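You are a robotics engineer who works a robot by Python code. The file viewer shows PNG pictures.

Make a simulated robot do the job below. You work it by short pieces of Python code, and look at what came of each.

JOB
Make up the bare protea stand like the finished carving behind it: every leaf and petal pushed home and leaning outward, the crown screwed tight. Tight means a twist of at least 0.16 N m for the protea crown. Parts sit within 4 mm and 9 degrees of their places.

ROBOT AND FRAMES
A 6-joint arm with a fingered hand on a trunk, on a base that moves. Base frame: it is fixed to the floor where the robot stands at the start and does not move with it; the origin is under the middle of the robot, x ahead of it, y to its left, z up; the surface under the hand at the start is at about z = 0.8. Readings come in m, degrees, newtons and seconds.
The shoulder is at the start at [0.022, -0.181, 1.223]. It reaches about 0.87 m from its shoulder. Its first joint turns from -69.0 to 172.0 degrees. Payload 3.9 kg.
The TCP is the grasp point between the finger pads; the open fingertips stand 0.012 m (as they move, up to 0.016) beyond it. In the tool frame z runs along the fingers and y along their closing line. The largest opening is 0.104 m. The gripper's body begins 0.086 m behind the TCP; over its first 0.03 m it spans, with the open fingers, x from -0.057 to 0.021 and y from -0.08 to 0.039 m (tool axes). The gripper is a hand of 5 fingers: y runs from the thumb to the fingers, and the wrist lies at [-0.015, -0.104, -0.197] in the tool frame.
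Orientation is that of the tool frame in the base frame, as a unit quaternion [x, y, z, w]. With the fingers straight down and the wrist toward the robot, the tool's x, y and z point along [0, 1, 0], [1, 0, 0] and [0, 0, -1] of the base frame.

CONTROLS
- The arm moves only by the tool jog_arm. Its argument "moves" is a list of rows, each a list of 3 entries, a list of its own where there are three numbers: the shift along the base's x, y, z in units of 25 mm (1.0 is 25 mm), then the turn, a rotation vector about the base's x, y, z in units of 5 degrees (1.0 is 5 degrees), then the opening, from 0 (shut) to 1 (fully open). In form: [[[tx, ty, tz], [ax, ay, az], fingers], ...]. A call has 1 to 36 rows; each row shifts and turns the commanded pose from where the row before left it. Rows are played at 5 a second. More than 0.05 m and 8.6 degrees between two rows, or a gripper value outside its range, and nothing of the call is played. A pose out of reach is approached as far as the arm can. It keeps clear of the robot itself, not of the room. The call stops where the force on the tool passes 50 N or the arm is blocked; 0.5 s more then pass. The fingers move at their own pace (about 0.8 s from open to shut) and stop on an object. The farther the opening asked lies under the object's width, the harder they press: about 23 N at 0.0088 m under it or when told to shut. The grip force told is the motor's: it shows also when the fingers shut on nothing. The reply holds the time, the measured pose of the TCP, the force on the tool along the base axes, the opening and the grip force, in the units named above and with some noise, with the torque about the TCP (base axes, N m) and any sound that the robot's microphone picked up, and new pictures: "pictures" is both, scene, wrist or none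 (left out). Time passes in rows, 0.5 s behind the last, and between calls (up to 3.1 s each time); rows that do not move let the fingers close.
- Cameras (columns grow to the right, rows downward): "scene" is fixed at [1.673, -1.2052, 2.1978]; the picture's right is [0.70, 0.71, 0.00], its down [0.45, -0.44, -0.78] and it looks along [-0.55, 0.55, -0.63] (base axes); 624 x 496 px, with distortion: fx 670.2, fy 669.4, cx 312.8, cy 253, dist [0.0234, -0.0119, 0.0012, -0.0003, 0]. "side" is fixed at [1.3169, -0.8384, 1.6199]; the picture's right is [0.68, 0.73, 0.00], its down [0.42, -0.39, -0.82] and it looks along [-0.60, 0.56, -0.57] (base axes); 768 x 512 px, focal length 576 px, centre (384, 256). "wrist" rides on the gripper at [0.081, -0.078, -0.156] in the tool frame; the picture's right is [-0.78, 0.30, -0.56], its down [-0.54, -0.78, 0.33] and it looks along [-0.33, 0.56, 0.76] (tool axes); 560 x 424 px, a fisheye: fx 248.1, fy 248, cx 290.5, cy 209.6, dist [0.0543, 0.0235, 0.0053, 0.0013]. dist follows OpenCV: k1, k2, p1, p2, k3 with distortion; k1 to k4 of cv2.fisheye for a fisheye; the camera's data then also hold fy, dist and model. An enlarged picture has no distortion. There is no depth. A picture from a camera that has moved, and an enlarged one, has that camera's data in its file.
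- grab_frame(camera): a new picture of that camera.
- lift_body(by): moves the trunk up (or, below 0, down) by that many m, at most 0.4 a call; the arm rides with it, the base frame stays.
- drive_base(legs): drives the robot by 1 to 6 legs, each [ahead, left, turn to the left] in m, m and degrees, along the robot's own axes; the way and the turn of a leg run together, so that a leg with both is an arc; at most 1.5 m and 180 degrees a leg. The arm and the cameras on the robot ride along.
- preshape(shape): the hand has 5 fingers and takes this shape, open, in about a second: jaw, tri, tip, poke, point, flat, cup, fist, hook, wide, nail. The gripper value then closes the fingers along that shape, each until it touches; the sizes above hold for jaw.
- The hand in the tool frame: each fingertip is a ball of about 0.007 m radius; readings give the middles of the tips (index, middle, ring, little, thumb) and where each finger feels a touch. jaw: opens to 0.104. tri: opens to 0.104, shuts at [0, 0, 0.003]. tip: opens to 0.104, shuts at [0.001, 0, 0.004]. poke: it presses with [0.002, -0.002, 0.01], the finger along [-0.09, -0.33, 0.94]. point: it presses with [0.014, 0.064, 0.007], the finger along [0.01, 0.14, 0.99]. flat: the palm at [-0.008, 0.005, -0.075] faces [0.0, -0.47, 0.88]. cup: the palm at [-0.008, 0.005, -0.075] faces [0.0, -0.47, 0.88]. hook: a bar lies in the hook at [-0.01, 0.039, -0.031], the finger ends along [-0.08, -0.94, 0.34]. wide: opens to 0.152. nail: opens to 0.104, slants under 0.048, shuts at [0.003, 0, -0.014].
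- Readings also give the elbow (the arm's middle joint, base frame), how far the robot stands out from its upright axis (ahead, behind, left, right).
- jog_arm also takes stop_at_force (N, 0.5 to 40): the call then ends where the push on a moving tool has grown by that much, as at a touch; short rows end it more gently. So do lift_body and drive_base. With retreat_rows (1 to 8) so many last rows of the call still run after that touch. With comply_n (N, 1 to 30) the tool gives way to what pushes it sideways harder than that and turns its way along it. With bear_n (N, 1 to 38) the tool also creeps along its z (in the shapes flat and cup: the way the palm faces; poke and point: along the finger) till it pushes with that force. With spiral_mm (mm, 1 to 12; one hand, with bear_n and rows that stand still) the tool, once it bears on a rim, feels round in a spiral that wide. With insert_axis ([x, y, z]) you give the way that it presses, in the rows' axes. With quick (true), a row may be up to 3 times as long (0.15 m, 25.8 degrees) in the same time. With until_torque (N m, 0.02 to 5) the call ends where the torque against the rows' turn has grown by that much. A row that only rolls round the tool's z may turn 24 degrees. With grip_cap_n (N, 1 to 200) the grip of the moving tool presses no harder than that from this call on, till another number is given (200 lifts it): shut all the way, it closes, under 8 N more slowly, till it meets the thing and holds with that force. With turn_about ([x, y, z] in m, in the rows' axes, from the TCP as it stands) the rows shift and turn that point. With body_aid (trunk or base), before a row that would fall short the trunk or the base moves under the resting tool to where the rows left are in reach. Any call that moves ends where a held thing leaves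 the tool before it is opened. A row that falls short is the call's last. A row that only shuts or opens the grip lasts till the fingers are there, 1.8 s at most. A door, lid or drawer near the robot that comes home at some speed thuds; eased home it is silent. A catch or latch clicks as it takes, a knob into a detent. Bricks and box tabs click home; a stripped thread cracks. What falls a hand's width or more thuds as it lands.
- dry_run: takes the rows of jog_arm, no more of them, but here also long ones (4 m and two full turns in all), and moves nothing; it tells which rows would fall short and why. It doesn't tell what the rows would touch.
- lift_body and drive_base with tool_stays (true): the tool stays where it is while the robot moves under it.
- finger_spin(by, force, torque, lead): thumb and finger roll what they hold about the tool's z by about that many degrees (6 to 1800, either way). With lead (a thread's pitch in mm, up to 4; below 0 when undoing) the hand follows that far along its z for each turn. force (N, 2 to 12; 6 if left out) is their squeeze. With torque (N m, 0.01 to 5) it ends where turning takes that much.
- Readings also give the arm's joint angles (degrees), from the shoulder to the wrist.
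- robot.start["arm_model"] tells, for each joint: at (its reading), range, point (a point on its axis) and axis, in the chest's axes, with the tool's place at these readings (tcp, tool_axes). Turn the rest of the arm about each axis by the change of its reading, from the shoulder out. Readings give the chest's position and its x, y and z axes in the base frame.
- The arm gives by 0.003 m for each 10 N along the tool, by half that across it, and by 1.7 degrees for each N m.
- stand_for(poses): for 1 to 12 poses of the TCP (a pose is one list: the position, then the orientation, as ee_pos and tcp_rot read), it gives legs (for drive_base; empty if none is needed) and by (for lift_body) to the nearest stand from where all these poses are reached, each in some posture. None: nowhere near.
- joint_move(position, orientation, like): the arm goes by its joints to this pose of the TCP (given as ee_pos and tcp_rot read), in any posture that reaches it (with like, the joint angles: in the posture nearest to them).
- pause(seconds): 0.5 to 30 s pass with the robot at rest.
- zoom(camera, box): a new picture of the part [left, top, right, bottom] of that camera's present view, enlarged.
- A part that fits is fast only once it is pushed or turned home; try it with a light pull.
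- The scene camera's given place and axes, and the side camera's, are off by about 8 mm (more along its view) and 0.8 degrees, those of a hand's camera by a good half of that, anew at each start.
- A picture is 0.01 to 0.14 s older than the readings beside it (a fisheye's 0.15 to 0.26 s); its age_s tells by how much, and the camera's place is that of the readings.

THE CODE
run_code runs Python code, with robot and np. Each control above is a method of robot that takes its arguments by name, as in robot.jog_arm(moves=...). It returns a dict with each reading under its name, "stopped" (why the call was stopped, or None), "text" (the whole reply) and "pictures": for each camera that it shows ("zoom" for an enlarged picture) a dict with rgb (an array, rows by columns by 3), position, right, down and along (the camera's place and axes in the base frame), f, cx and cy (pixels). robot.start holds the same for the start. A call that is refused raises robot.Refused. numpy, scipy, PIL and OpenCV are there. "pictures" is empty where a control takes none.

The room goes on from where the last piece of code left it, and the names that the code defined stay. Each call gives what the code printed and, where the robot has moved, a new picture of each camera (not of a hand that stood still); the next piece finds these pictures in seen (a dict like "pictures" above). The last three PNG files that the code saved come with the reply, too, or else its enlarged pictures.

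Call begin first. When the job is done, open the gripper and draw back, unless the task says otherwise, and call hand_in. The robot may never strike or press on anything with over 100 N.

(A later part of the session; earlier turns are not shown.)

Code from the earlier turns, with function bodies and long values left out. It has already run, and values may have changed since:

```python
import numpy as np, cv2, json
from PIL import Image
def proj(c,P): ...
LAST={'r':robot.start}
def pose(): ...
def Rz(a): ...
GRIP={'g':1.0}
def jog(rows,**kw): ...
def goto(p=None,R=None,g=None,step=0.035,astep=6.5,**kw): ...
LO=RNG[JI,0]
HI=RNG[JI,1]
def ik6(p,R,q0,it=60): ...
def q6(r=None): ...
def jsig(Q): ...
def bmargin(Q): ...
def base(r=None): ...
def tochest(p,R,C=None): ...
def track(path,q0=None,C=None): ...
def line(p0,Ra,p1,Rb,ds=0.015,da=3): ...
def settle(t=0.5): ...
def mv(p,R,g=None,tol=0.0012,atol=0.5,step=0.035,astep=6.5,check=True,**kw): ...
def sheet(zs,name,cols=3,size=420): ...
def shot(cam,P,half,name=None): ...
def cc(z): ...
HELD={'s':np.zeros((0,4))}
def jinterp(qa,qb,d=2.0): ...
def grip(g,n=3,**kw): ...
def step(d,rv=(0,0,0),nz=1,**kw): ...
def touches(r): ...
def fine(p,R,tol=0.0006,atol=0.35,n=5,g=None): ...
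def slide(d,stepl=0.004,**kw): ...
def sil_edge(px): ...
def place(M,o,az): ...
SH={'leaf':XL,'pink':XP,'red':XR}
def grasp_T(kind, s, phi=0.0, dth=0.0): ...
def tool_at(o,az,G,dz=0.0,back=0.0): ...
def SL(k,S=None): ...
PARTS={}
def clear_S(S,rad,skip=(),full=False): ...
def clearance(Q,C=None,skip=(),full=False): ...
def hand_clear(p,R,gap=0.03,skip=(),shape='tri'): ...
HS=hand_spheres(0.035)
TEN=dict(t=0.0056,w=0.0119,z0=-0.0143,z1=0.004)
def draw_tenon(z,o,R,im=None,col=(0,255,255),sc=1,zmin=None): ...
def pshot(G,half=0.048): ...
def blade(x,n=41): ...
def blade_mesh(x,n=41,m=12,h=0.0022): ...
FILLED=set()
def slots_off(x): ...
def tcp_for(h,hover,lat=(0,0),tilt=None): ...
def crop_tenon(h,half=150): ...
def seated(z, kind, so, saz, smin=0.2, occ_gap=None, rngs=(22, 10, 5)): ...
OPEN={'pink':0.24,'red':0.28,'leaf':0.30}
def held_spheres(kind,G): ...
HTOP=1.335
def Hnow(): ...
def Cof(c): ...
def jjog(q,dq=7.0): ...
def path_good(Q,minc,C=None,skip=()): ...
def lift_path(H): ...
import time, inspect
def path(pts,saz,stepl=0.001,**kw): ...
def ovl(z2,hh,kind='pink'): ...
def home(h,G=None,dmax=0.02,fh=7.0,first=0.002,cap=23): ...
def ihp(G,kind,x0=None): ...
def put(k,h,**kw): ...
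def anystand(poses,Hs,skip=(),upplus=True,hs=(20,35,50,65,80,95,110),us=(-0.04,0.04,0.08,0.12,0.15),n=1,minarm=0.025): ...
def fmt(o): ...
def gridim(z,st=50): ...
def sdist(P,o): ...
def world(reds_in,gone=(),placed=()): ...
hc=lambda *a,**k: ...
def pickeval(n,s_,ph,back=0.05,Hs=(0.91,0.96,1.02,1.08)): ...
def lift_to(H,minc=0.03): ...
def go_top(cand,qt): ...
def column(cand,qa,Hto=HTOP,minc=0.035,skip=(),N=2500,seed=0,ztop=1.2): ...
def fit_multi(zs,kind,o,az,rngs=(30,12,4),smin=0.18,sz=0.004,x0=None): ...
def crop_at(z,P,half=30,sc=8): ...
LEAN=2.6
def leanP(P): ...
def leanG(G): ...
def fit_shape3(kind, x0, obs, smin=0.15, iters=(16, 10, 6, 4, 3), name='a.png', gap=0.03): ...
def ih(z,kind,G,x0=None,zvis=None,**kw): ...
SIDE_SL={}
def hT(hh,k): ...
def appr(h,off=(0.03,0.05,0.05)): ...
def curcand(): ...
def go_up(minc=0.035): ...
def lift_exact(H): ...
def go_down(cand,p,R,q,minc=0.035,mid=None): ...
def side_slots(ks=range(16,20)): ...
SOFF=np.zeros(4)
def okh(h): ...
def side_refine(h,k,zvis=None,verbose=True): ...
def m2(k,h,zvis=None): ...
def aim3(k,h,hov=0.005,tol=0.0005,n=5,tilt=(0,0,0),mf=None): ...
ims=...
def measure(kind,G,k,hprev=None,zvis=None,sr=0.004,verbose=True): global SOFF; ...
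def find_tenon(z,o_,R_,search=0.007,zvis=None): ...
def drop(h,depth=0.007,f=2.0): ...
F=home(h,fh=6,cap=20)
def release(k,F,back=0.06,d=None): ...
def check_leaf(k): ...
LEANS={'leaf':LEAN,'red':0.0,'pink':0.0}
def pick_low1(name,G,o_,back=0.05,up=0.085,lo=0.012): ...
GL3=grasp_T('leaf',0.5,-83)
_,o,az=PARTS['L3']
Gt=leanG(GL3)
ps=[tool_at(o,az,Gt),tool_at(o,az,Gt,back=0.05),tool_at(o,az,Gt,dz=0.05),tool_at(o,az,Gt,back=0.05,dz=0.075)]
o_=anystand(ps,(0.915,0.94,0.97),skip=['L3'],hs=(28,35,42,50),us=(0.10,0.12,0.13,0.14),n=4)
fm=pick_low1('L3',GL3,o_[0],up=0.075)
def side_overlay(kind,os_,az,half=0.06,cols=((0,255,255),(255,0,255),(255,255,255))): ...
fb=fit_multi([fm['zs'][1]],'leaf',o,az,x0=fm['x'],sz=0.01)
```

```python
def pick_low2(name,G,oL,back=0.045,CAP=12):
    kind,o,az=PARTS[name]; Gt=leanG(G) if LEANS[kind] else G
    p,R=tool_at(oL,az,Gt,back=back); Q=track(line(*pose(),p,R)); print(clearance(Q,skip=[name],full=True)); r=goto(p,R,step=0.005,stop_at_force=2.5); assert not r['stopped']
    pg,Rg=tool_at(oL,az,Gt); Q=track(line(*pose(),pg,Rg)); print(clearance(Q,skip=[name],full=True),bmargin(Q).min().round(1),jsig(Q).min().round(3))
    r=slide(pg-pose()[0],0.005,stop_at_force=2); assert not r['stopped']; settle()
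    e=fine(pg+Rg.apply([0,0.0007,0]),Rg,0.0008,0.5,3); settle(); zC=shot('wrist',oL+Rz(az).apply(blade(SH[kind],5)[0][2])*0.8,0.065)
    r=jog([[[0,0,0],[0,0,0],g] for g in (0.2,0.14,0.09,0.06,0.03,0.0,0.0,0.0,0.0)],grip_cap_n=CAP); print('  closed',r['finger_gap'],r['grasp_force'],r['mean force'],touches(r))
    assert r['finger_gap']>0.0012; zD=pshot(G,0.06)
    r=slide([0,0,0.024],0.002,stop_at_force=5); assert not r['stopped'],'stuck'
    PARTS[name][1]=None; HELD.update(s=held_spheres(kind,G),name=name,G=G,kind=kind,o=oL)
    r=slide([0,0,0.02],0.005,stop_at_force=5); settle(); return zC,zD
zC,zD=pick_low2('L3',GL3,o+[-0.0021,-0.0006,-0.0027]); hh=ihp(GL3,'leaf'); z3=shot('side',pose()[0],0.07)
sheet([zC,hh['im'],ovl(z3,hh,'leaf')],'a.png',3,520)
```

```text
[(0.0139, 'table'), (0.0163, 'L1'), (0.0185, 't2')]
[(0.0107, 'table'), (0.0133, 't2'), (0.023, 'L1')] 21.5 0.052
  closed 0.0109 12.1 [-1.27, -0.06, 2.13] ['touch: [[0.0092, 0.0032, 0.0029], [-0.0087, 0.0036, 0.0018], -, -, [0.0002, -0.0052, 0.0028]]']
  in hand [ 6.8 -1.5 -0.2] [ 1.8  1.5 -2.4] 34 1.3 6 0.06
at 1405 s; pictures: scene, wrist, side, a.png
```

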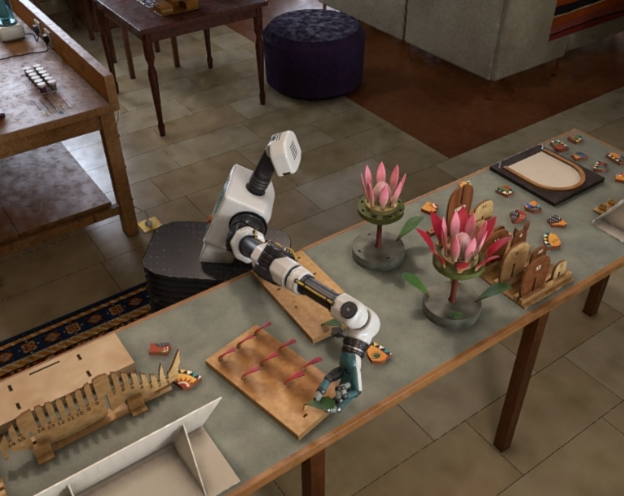

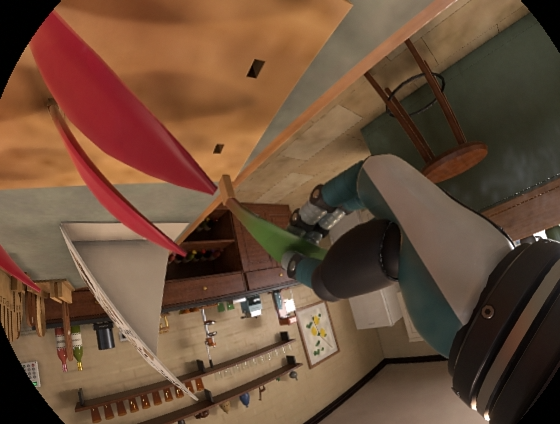

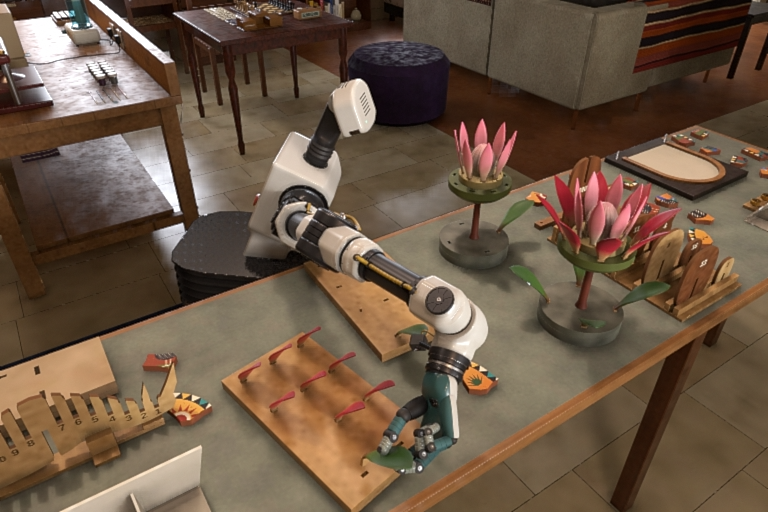

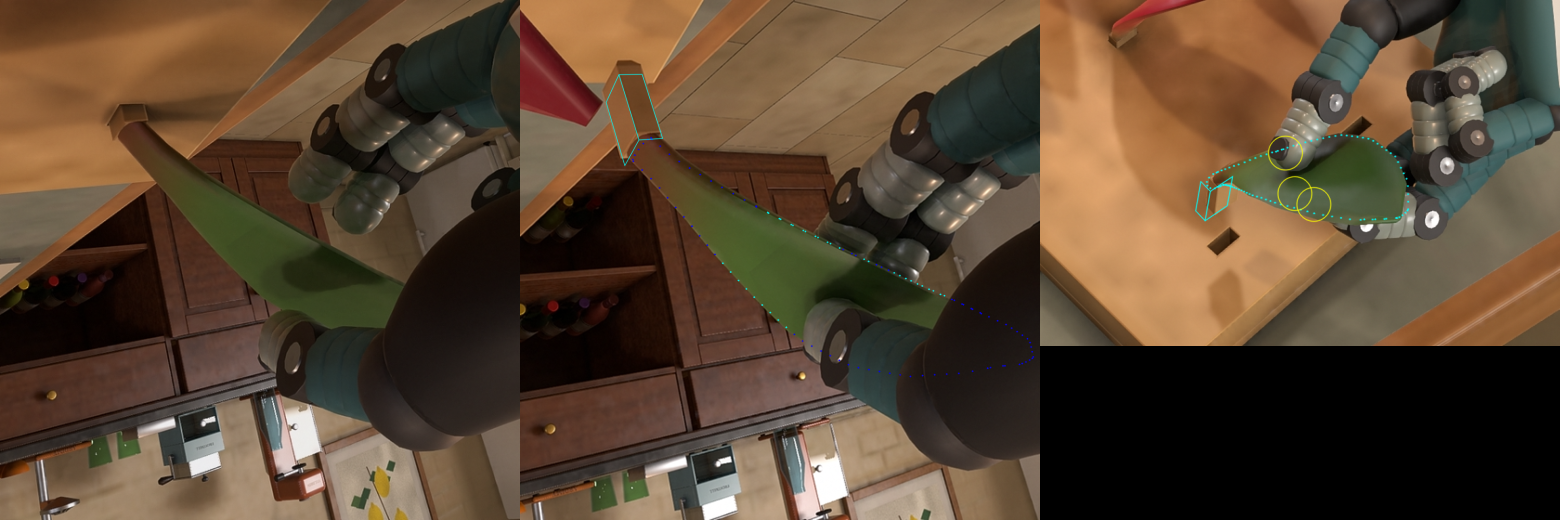

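```python
p,R=pose(); p2=p+[0,0.0,0.04]; Q=track(line(p,R,p2,R)); print(clearance(q6(),full=True),clearance(Q,full=True),bmargin(Q).min(),jsig(Q).min()); mv(p2,R,step=0.01)
def put_low_stands(hh,k,off=(0.03,0.05,0.05),Hs=(0.93,0.98,1.05,1.12),hs=(20,35,50,65,80,88,95,105),us=(-0.16,-0.12,-0.08,-0.04,0,0.04,0.08)):
    h=hT(hh,k); ps=[tcp_for(h,-0.019),tcp_for(h,0.02),appr(h,off)]; ps.append((ps[0][0]-ps[0][1].apply([0,0,0.06]),ps[0][1]))
    o_=anystand(ps,Hs,us=us,hs=hs,n=4,minarm=0.045)
    for x in o_: print(fmt([x]))
    H=np.r_[HS,HELD['s']]; print([clear_S(p+R.apply(H[:,:3]),H[:,3],(),True) for p,R in ps[1:3]],hand_clear(*ps[0],gap=0.03),hand_clear(*ps[3],gap=0.03)); return o_,h
o_,h=put_low_stands(hh,18)
```

```text
[(0.0232, 't2'), (0.0404, 'R7'), (0.0437, 'table')] [(0.0362, 't2'), (0.0475, 'R7'), (0.0479, 'R6')] 19.652137536512512 0.04391063354067988
0.82 [-0.12, -0.48, 80.0, 0.93] [-16, 127, 59, 14, 40, -22] 0.094 t1
0.81 [-0.04, -0.55, 88.0, 0.93] [-17, 127, 57, 10, 35, -15] 0.094 bowl
0.80 [-0.08, -0.48, 80.0, 0.93] [-11, 128, 68, 9, 32, -18] 0.095 t1
0.79 [0.08, -0.55, 95.0, 0.93] [1, 120, 74, -29, 25, 18] 0.059 bowl
[[(0.0175, 'sbase'), (0.0187, 'bowl'), (0.0421, 'disc')], [(0.0527, 'sbase'), (0.0539, 'bowl'), (0.0704, 'disc')]] [(0.0277, 'sbase'), (0.0384, 'table'), (0.0486, 'bowl')] [(0.0477, 'sbase'), (0.0495, 'table'), (0.0704, 'bowl')]
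at 1407 s; pictures: scene, wrist, side
```

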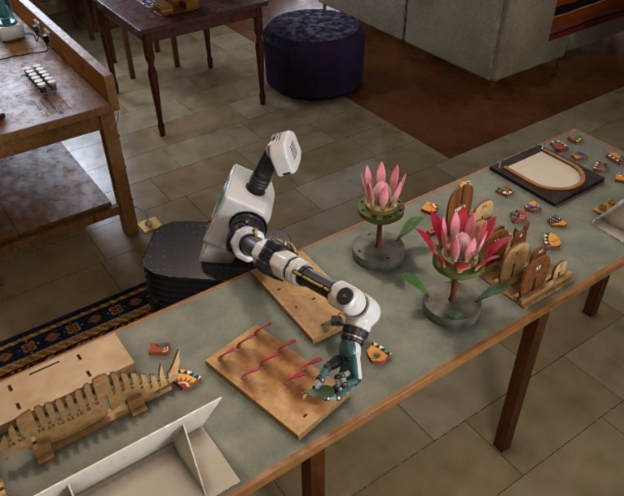

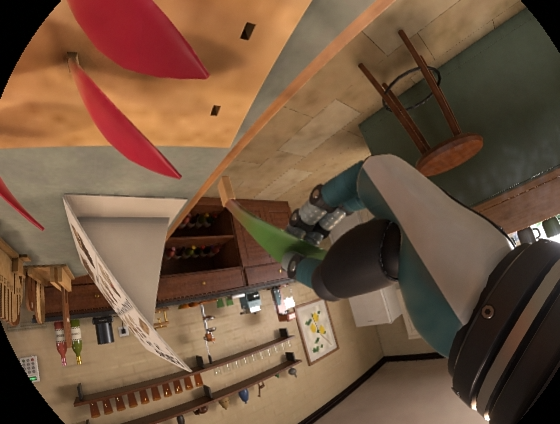

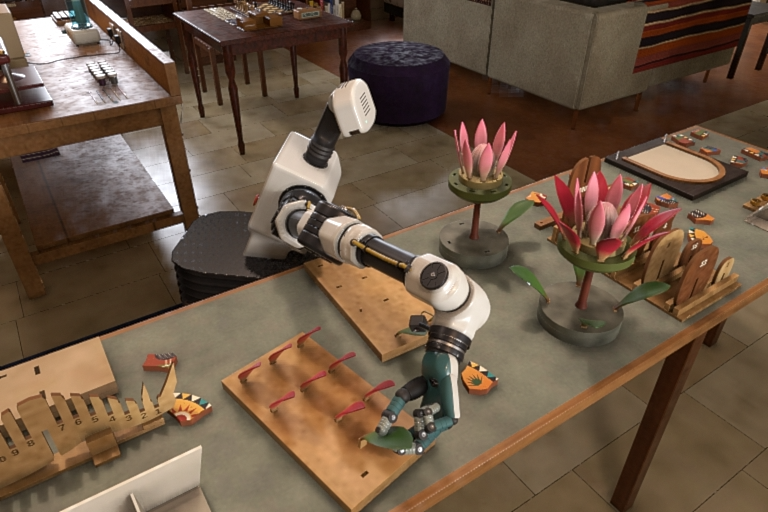

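```python
def move_in(k,h,pts=((0.012,0.022,0.022),(0,0,0.011)),tilt=(0,0,0)):
    for a,b,z in pts:
        p,R=tcp_for(h,z,(a,b),tilt); Q=track(line(*pose(),p,R)); c=clearance(Q,skip=['sbase'],full=True); print('  move',c); assert c[0][0]>0.01
        r=goto(p,R,step=0.006,astep=2,stop_at_force=2.5); assert not r['stopped']
    settle()
s,c,q,a=o_[0]; go_up(); print(go_down(c,*appr(h),q))
SOFF=np.zeros(4); h=measure('leaf',GL3,18,hh,sr=0.007); ims=[h['im']]
if okh(h) and 18 in h['ns']:
    move_in(18,h); h=m2(18,h); ims+=[crop_tenon(h,200),h['sim']]
else: ims.append(h['zs'])
sheet(ims,'a.png',3,520)
```

```text
Traceback (most recent call last):
  File "code174", line 7, in <module>
    s,c,q,a=o_[0]; go_up(); print(go_down(c,*appr(h),q))
                                  ~~~~~~~^^^^^^^^^^^^^^
  File "code162", line 24, in go_down
    lift_exact(cand[3])
    ~~~~~~~~~~^^^^^^^^^
  File "code162", line 16, in lift_exact
    lift_to(Hnow()+d*(0.93 if d<-0.2 else 1))
    ~~~~~~~^^^^^^^^^^^^^^^^^^^^^^^^^^^^^^^^^^
  File "code149", line 23, in lift_to
    if c is None or c<min(minc,clearance(q6())[0]-0.003): raise RuntimeError('lift not clear %s'%c)
                                                          ^^^^^^^^^^^^^^^^^^^^^^^^^^^^^^^^^^^^^^^^^
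RuntimeError: lift not clear None
at 1427 s; pictures: scene, wrist, side
```

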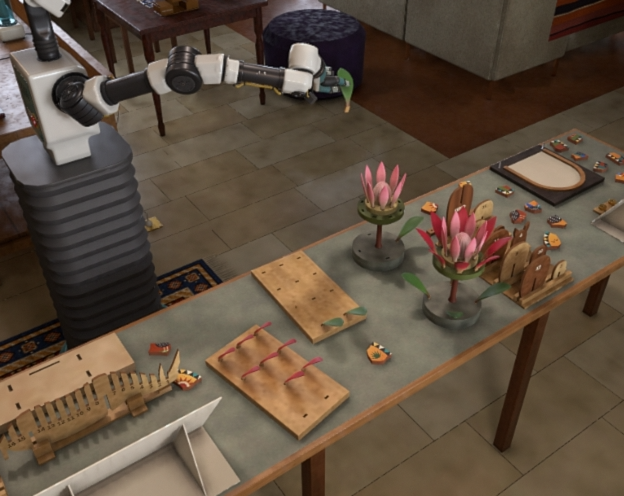

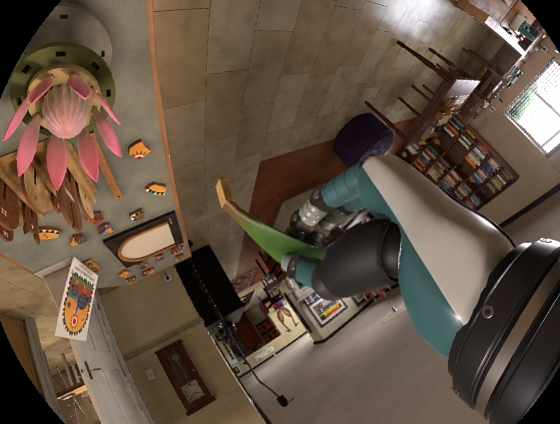

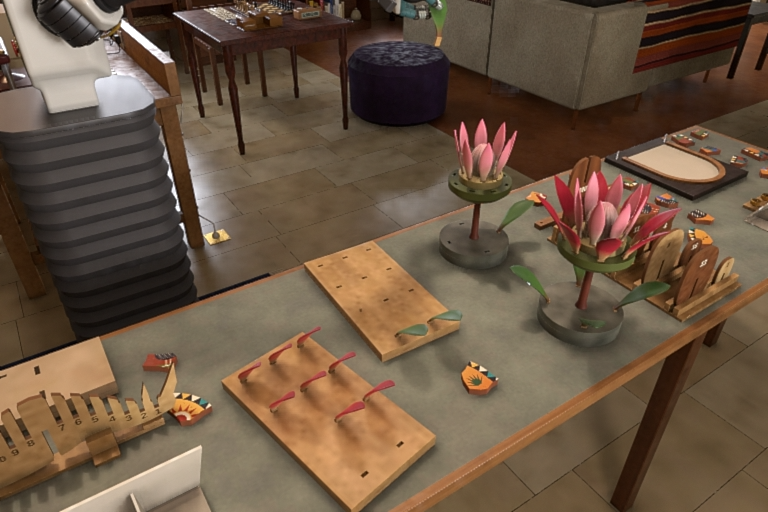

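```python
print(q6(),base(),Hnow(),LO,HI)
src=inspect.getsource(column).replace("bmargin(Q0)>7","bmargin(Q0)>10").replace("bmargin(Qn)>7","bmargin(Qn)>10").replace("jsig(Qn)>0.035","jsig(Qn)>0.042")
exec(src)
cand=curcand()[:3]+(c[3],); p,R=appr(h); qa,ok=ik6(*tochest(p,R,Cof(cand)),q); print(qa,ok); col=column(cand,qa); print(np.round(col,1))
print(path_good(jinterp(q6(),col[1],3),0.035)); jjog(col[1]); print(q6(),lift_path(Hnow()+(cand[3]-Hnow())*0.93))
```

```text
[-54.6 139.7  41.8  29.4  55.5 -11.1] [-0.2003 -0.4513 79.9   ] 1.3586 [ -66.  -23.    2. -164. -115. -172.] [170. 147. 144. 164. 115. 172.]
[  2.2358 124.9112  68.289   -9.432   40.2971  -3.344 ] True
[[  8.2 115.   75.9  -9.3  47.   -4.7]
 [-48.7 135.5  52.1  31.5  54.2 -22.3]]
True
[-48.4 135.5  52.4  31.3  53.9 -22.2] 0.0718855836252254
at 1428 s; pictures: scene, wrist, side
```

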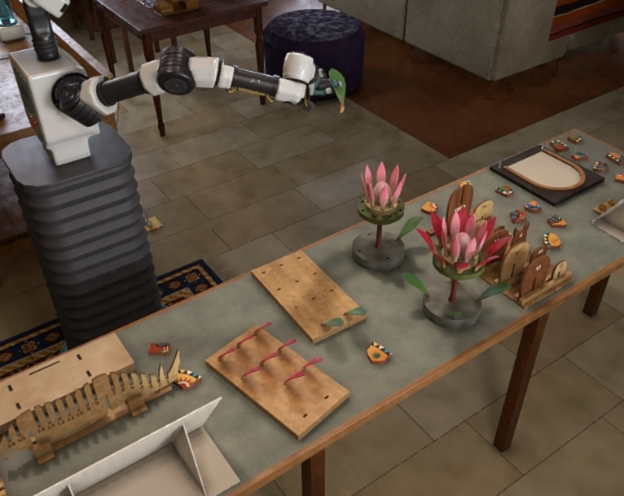

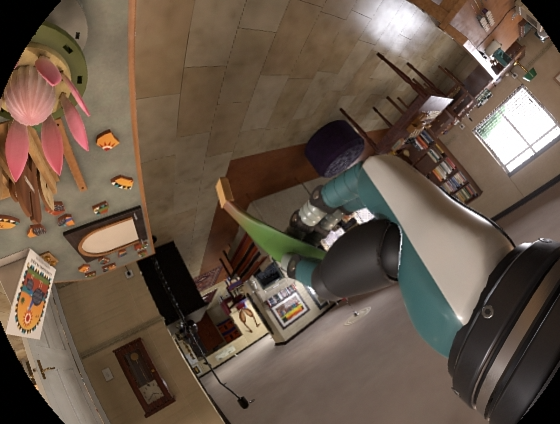

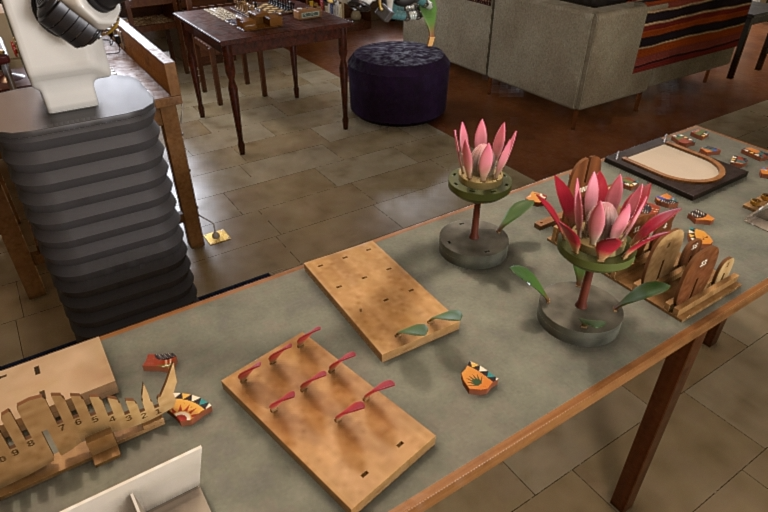

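```python
def lift_exact(H,minc=0.03):
    for i in range(2):
        d=H-Hnow()
        if abs(d)<0.015: break
        lift_to(Hnow()+d*(0.94 if min(H,Hnow())<1.02 else 0.98),minc)
def go_up(minc=0.035):
    if Hnow()>HTOP-0.015: return
    col=None
    for sd in range(3):
        col=column(curcand(),q6(),minc=minc,seed=sd)
        if col is not None: break
    assert col is not None,'no way up'
    if np.abs(col[0]-q6()).max()>1: jjog(col[0])
    lift_exact(HTOP,minc=minc-0.008)
lift_exact(cand[3]); qa,ok=ik6(*tochest(p,R),qa); Q=jinterp(q6(),qa,2.5); print(Hnow(),ok,clearance(Q,full=True))
assert ok and path_good(Q,0.03); jjog(qa); settle()
SOFF=np.zeros(4); h=measure('leaf',GL3,18,hh,sr=0.007); ims=[h['im']]
if okh(h) and 18 in h['ns']:
    move_in(18,h); h=m2(18,h); ims+=[crop_tenon(h,200),h['sim']]
else: ims.append(h['zs'])
sheet(ims,'a.png',3,520)
```

```text
0.9335 True [(0.0527, 'sbase'), (0.0539, 'bowl'), (0.0704, 'disc')]
err mm [28.98 47.52 52.2 ] rot [3.4 3.7 0.6] | hand [ 4.7  0.8 -4.2] [ 1.7  1.5 -0.3] 25 1.6 8 0.3 | stand [-0.2 -2.8 -0.3  0.2] [18, 19] 0.04
  move [(0.0387, 'bowl'), (0.056, 'table'), (0.0586, 'disc')]
  move [(0.0277, 'bowl'), (0.045, 'table'), (0.0504, 'stem')]
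err mm [ 2.02 -0.39 13.2 ] rot [ 1.  -1.2  1. ] | hand [ 3.4  1.2 -3.4] [ 2.7  1.4 -0.6] 26 2.7 10 0.26 | stand [ 0.6 -3.5 -1.5 -0. ] [18, 19] 0.03
   two views [ 0.69  2.46 14.36] depth -3.3 residual 0.72 score 2.59
at 1440 s; pictures: scene, wrist, side, a.png
```

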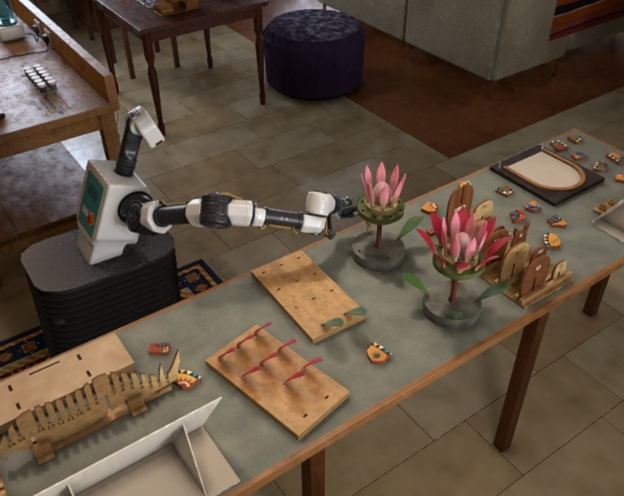

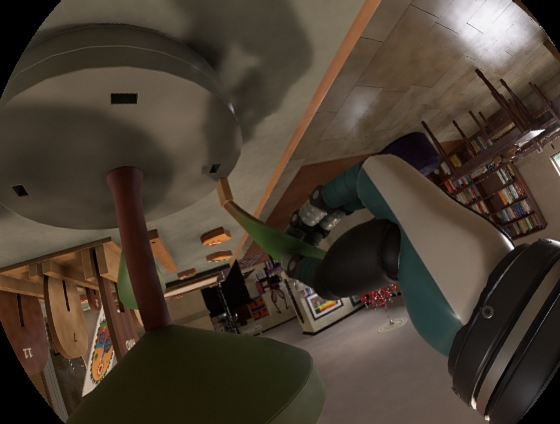

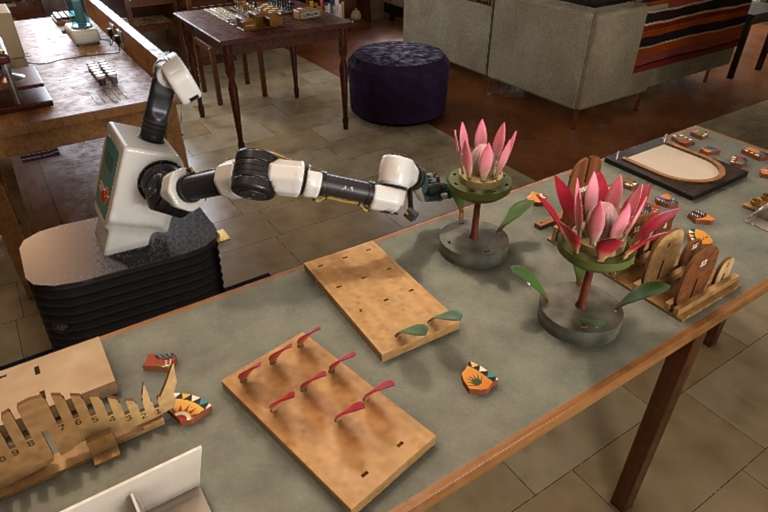

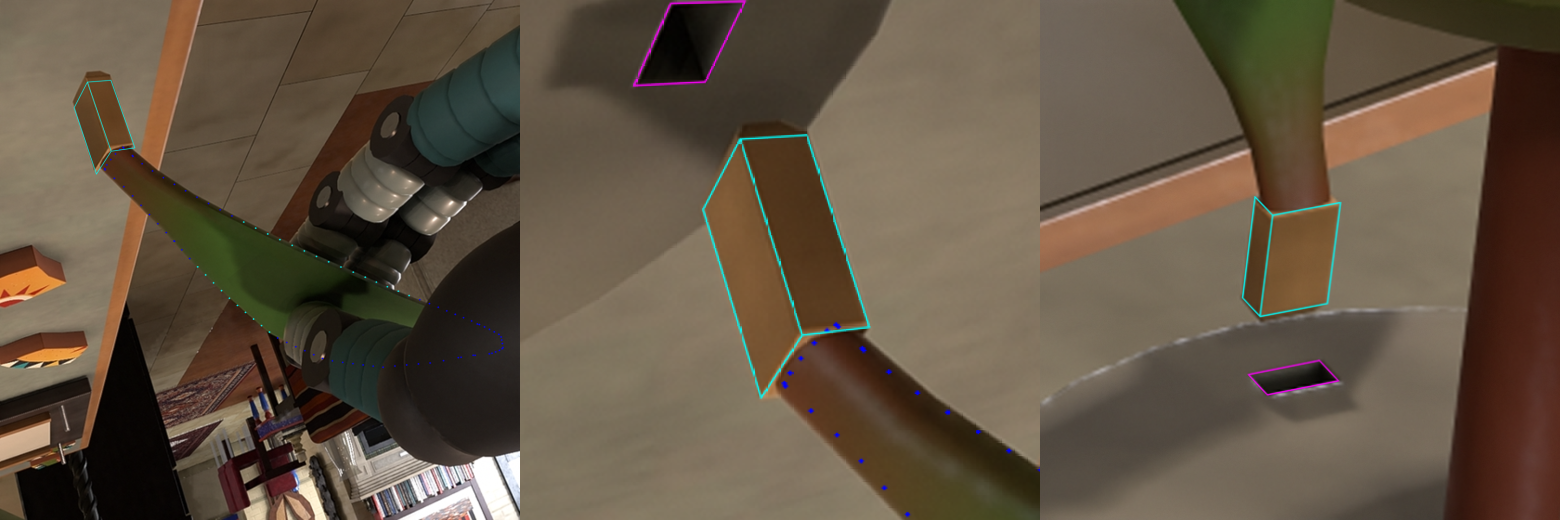

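```python
def okh(h): return h['nt']>=6 and h['et']<1.0 and h['nb']>(25 if HELD['kind']=='pink' else 11) and h['eb']<(2.6 if HELD['kind']=='pink' else 3.8) and h['ns']
h,ok=aim3(18,h,hov=0.008); ims=[crop_tenon(h,200),h['sim']]
if ok:
    ok=drop(h); h=m2(18,h,zvis=TEN['z0']+0.008 if ok else None); ims+=[crop_tenon(h,200),h['sim']]
sheet(ims,'a.png',4,380)
```

```text
err mm [ 0.97 -3.01  7.67] rot [ 1.3 -0.6  1. ] | hand [ 3.2  1.4 -4. ] [ 2.6  1.5 -0.1] 26 1.6 10 0.59 | stand [ 0.9 -4.2 -2.8 -0. ] [18, 19] 0.03
   two views [-0.55  0.3   9.05] depth -3.9 residual 0.77 score 2.53
STOPPED stopped in row 18: the force on the tool changed by as much as was asked; the commanded pose now lies on the row's line, as far along as the tool got
  drop True 10.4 [0.7 0.1 1.8]
err mm [-1.51 -8.04 -3.52] rot [-2.3  2.2  1. ] | hand [ 6.2 -0.8 -6.6] [2.7 1.5 0.1] 22 1.3 10 0.38 | stand [-1.1 -5.9 -0.1  0. ] [19] 0.0
   two views [-4.96  0.54  0.73] depth -10.2 residual 0.74 score 2.23
at 1446 s; pictures: scene, wrist, side, a.png
```

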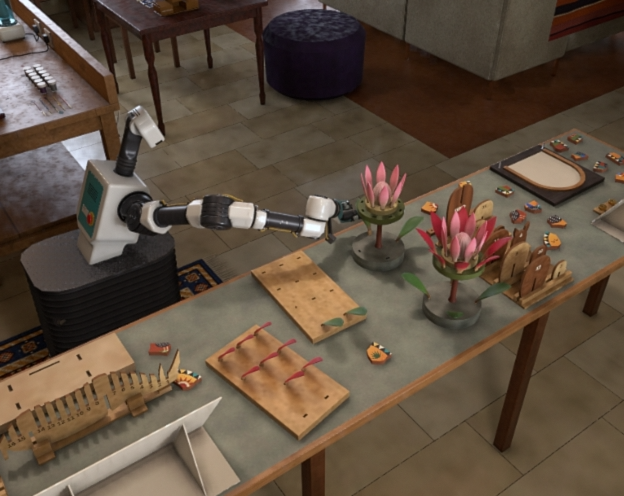

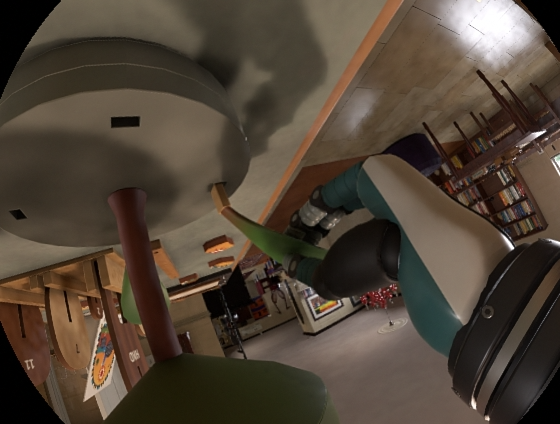

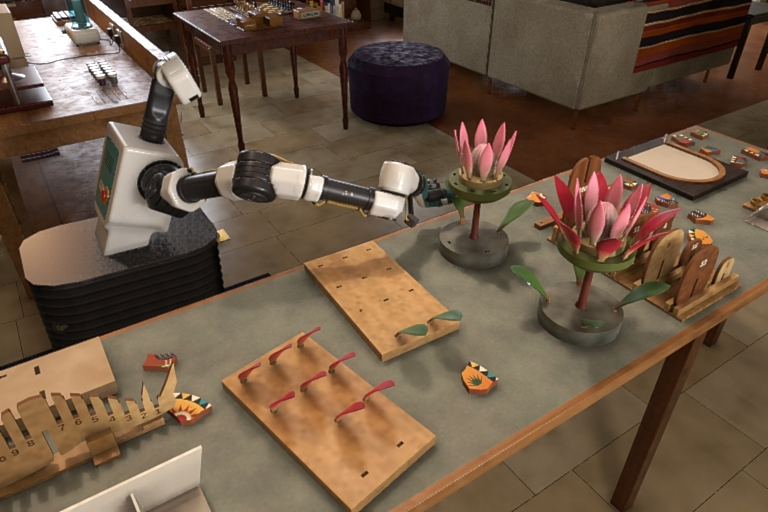

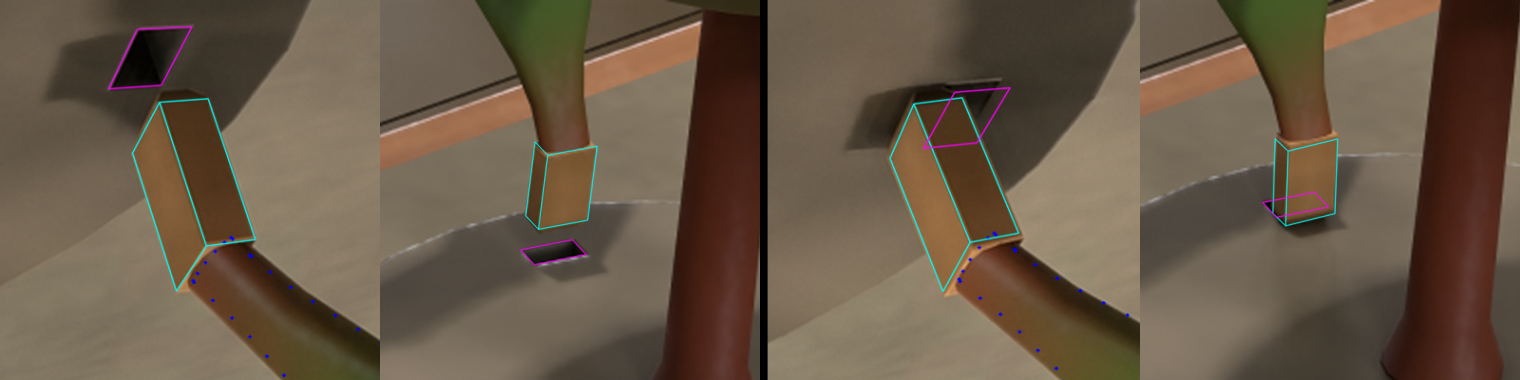

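```python
def aim3(k,h,hov=0.005,tol=0.0005,n=5,tilt=(0,0,0),mf=None,lat=(0,0)):
    mf=mf or m2; tilt=np.array(tilt,float); lat=np.array(lat,float)
    for it in range(n+1):
        if not okh(h) or h.get('res',0)>0.0015: print('doubtful'); return h,False
        e=h['e2']-np.r_[lat,hov]; ea=np.abs(h['rot']-tilt).max(); saz=h['slot'][1]
        if np.abs(e[:2]).max()<tol*(1+it/5) and abs(e[2])<0.0015 and ea<2*(1+it/6): return h,True
        if it==n: break
        if ea>1.8:
            b=h['e2']-h['err']; p,R=tcp_for(h,hov+0.001-b[2],lat-b[:2],tilt); r=goto(p,R,step=0.003,astep=1.5,stop_at_force=2)
        else: r=path([-e*0.9],saz,stepl=0.003,stop_at_force=2)
        assert not r['stopped'],'touched'
        settle(); h=mf(k,h)
    return h,False
def drop(h,depth=0.007,f=1.5,lat=(0,0)):
    saz=h['slot'][1]; p0=pose()[0]; e=h['e2']; r=path([[lat[0]-e[0],lat[1]-e[1],-(e[2]-0.004)],[0,0,-(0.004+depth)]],saz,stepl=0.0007,stop_at_force=f); r2=settle(); F=Rz(saz).inv().apply(r2['mean force'])
    print('  drop',bool(r['stopped']),round((p0-pose()[0])[2]*1000,1),F.round(1)); return not r['stopped'] and F[2]<1.6
step(Rz(h['slot'][1]).apply([0.003,0,0.008]),nz=0); settle(); h=m2(18,h)
h,ok=aim3(18,h,hov=0.007,lat=(0.001,0)); ims=[crop_tenon(h,200),h['sim']]
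sheet(ims,'a.png',2,700)
```

```text
err mm [ 4.41 -5.16  2.56] rot [-0.8 -2.1 -0.9] | hand [ 5.7  1.2 -2.3] [ 3.2  1.1 -1.1] 34 2.6 10 0.54 | stand [ 0.7 -5.3 -0.7  0.2] [16, 19] 0.0
   two views [1.93 0.73 5.58] depth -7.1 residual 0.29 score 2.43
err mm [ 3.96 -4.84  6.01] rot [ 0.3  0.5 -0.2] | hand [ 5.4  1.5 -2.6] [ 3.1  1.1 -1. ] 33 1.9 10 0.34 | stand [ 0.2 -3.9 -2.1  0.1] [16, 18, 19] 0.08
   two views [ 2.34 -1.34  7.54] depth -4.1 residual 1.0 score 2.42
err mm [ 2.84 -2.42  6.09] rot [ 0.9  1.  -0.5] | hand [ 5.2  2.2 -3.1] [ 3.1  1.5 -0.6] 32 2.3 10 0.45 | stand [ 0.5 -3.8 -2.1  0.1] [16, 18, 19] 0.09
   two views [1.6  0.22 7.19] depth -3.1 residual 0.93 score 2.41
at 1450 s; pictures: scene, wrist, side, a.png
```

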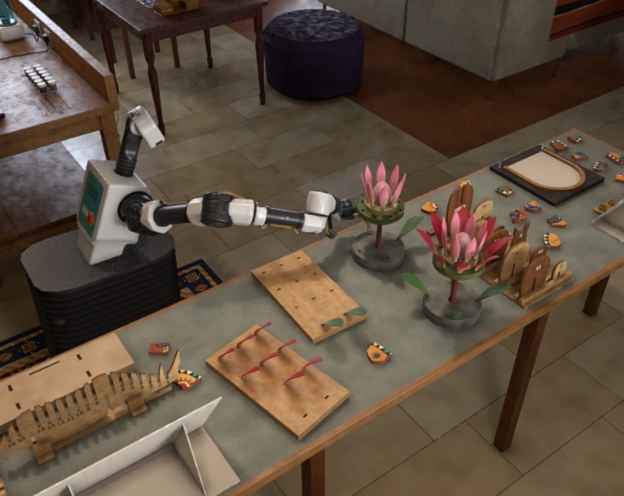

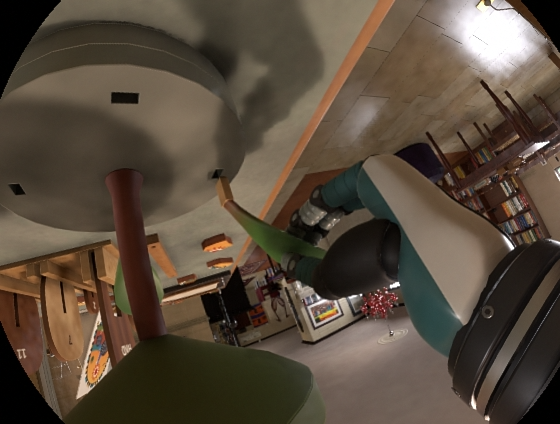

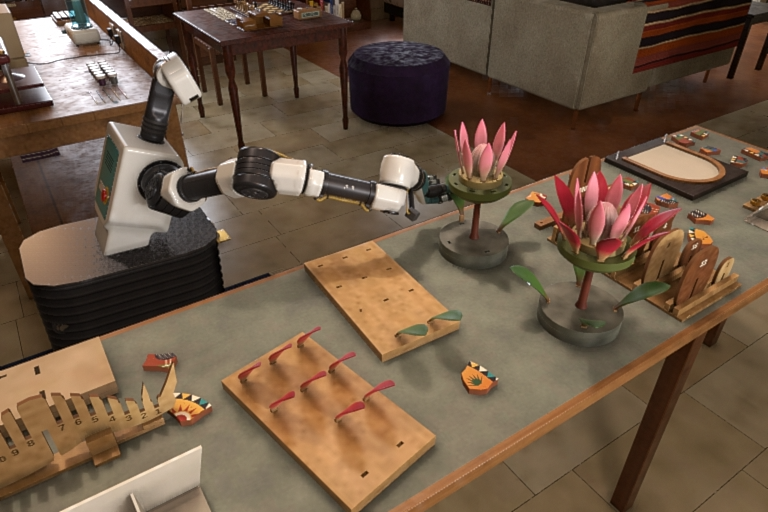

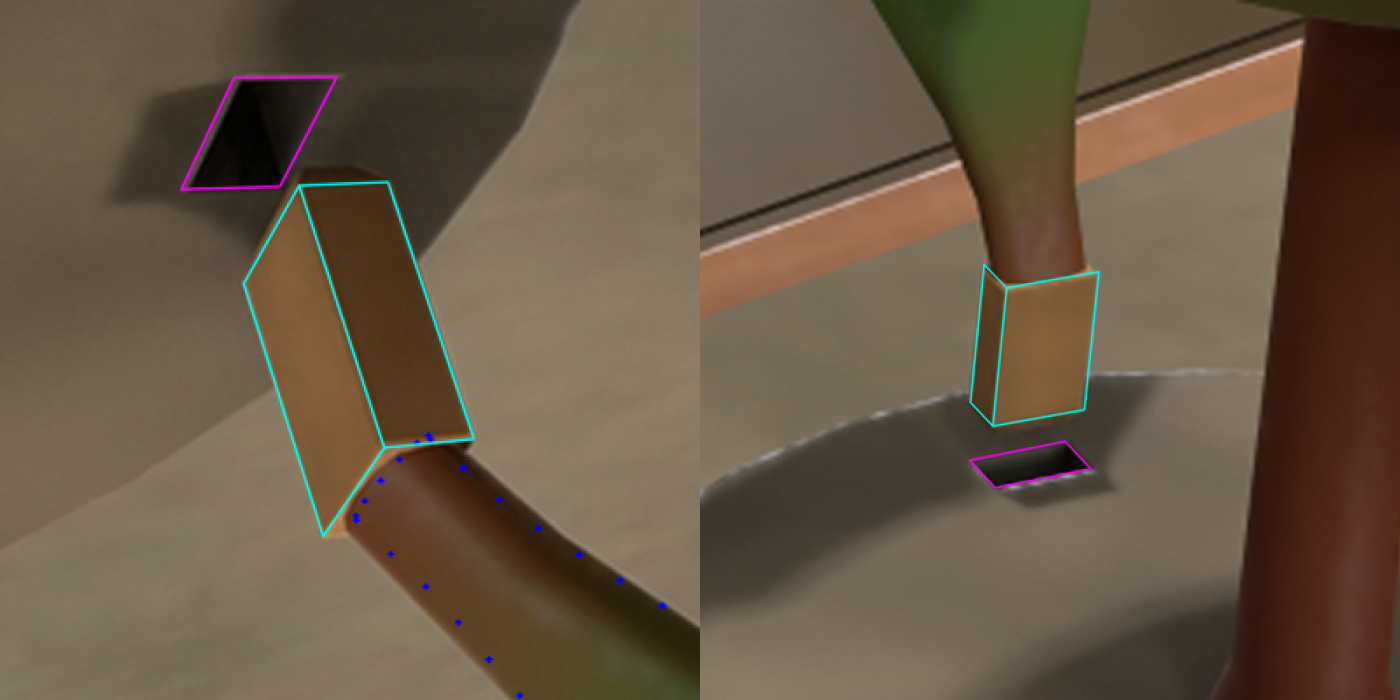

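```python
ok=drop(h,lat=(0.001,0),f=1.5); h=m2(18,h,zvis=TEN['z0']+0.008 if ok else None)
sheet([crop_tenon(h,200),h['sim']],'a.png',2,560)
```

```text
STOPPED stopped in row 13: the force on the tool changed by as much as was asked; the commanded pose now lies on the row's line, as far along as the tool got
  drop True 7.3 [0.1 0.  1.3]
err mm [  3.21 -10.64  -2.53] rot [-3.   0.7  1.8] | hand [ 6.7 -2.1 -2.9] [2.6 1.4 0.8] 29 2.1 8 0.47 | stand [-0.5 -4.7 -0.7  0.2] [16, 19] 0.0
   two views [-0.11 -2.62  1.5 ] depth -9.6 residual 0.23 score 2.29
at 1454 s; pictures: scene, wrist, side, a.png
```

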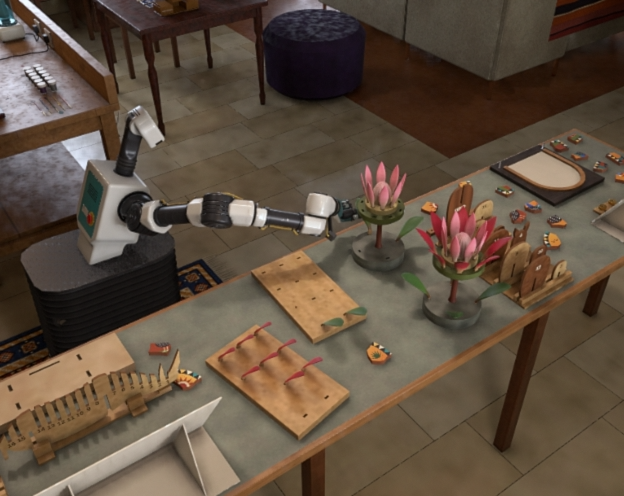

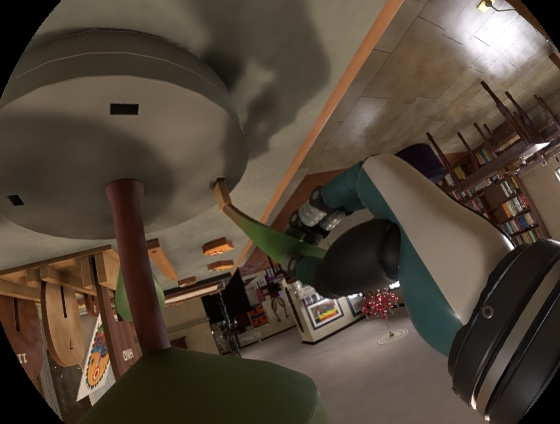

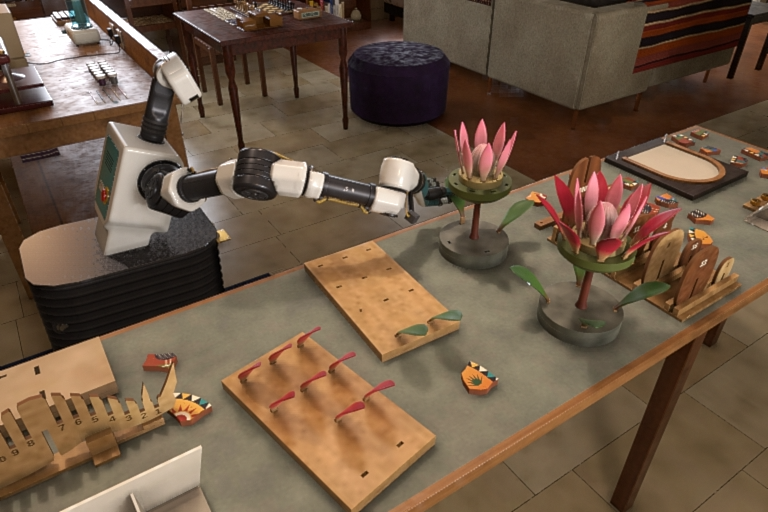

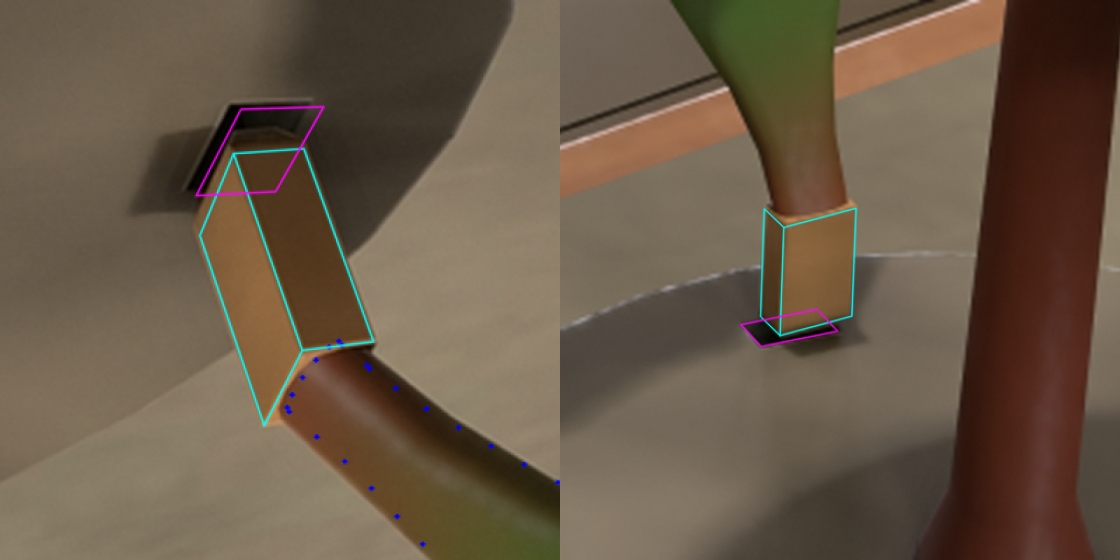

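```python
saz=h['slot'][1]; p0=pose()[0]
r=path([[0,0,0.0005],[0.0002,0.003,0]],saz,stepl=0.0008,stop_at_force=3); settle(); h=m2(18,h); ims=[crop_tenon(h,200),h['sim']]
e=h['e2']
if np.abs(e[:2]).max()<0.0025:
    r=path([[0.0003-e[0],-e[1],0],[0,0,-0.008]],saz,stepl=0.0007,stop_at_force=1.8); r2=settle(); print(bool(r['stopped']),(Rz(saz).inv().apply(pose()[0]-p0)*1000).round(1),Rz(saz).inv().apply(r2['mean force']).round(1))
    h=m2(18,h,zvis=None if r['stopped'] else TEN['z0']+0.008); ims+=[crop_tenon(h,200),h['sim']]
sheet(ims,'a.png',4,380)
```

```text
err mm [ 4.26 -8.33 -3.64] rot [-2.7 -0.7  1.9] | hand [ 6.3 -1.9 -1.5] [2.7 1.5 0.8] 28 2.2 8 0.37 | stand [ 0.  -5.8 -0.   0. ] [19] 0.0
   two views [0.51 0.52 1.06] depth -10.7 residual 0.29 score 2.29
False [-1.8  3.8 -8. ] [ 0.2 -0.2 -0.2]
err mm [ 2.32 -7.22 -8.07] rot [-3.2  1.9  1.5] | hand [ 7.2 -1.9 -3.9] [ 0.6  0.6 -1.5] 31 1.3 8 0.63 | stand [-0.5 -7.6 -0.1  0. ] [19] 0.0
   two views [-0.74 -0.42 -5.01] depth -8.1 residual 1.19 score 1.75
at 1459 s; pictures: scene, wrist, side, a.png
```

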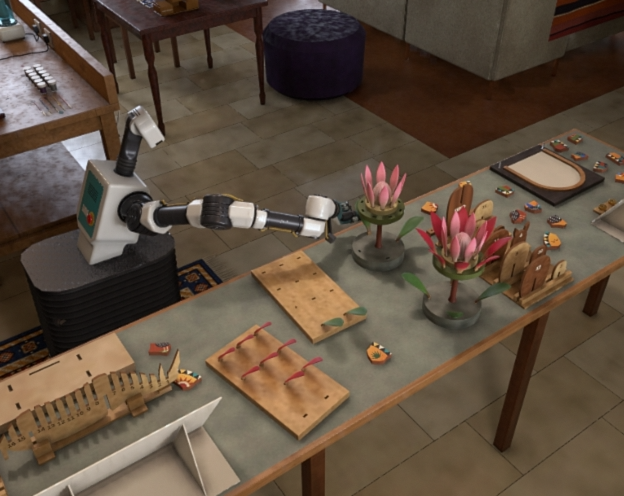

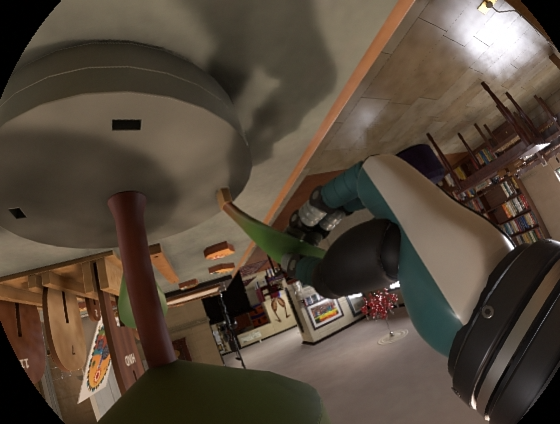

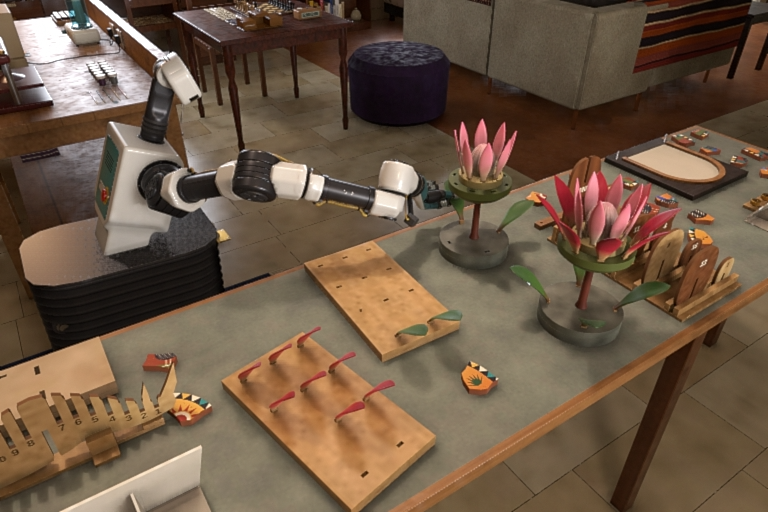

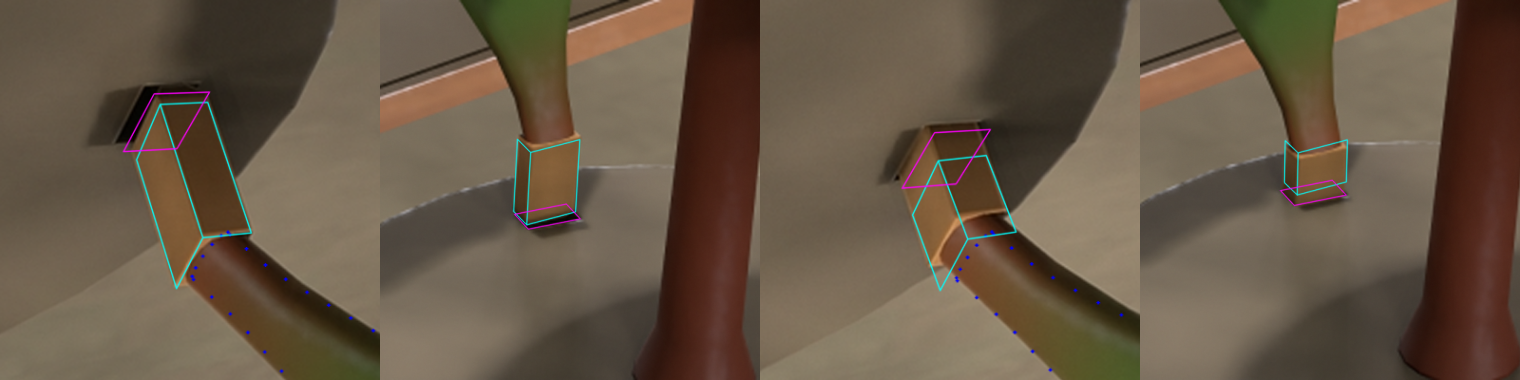

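```python
print(clearance(track([(pose()[0]-[0,0,0.012],pose()[1])]),skip=['sbase'],full=True))
F=home(h,fh=6,cap=20)
zz=shot('wrist',h['slot'][0]+[0,0,0.004],0.018); zs=shot('side',SIDE_SL[18]+[0,0,0.004],0.025)
sheet([zz,draw_tenon(zs,SIDE_SL[18],Rz(saz),zmin=0)],'a.png',2,560)
```

```text
[(0.0124, 'table'), (0.0512, 'stem'), (0.0559, 'bowl')]
  home 2.2:[-0.1, -0.1, 0.0] 4.0:[0.1, 0.5, -0.4] 5.8:[-0.6, -0.0, 0.4] 8.5:[-0.0, -0.3, 0.1] 8.4:[1.0, 0.1, 2.6] 10.5:[1.1, -0.2, 3.0] 10.6:[2.7, -0.2, 4.7] 10.1:[4.5, -0.5, 7.1]
at 1471 s; pictures: scene, wrist, side, a.png
```

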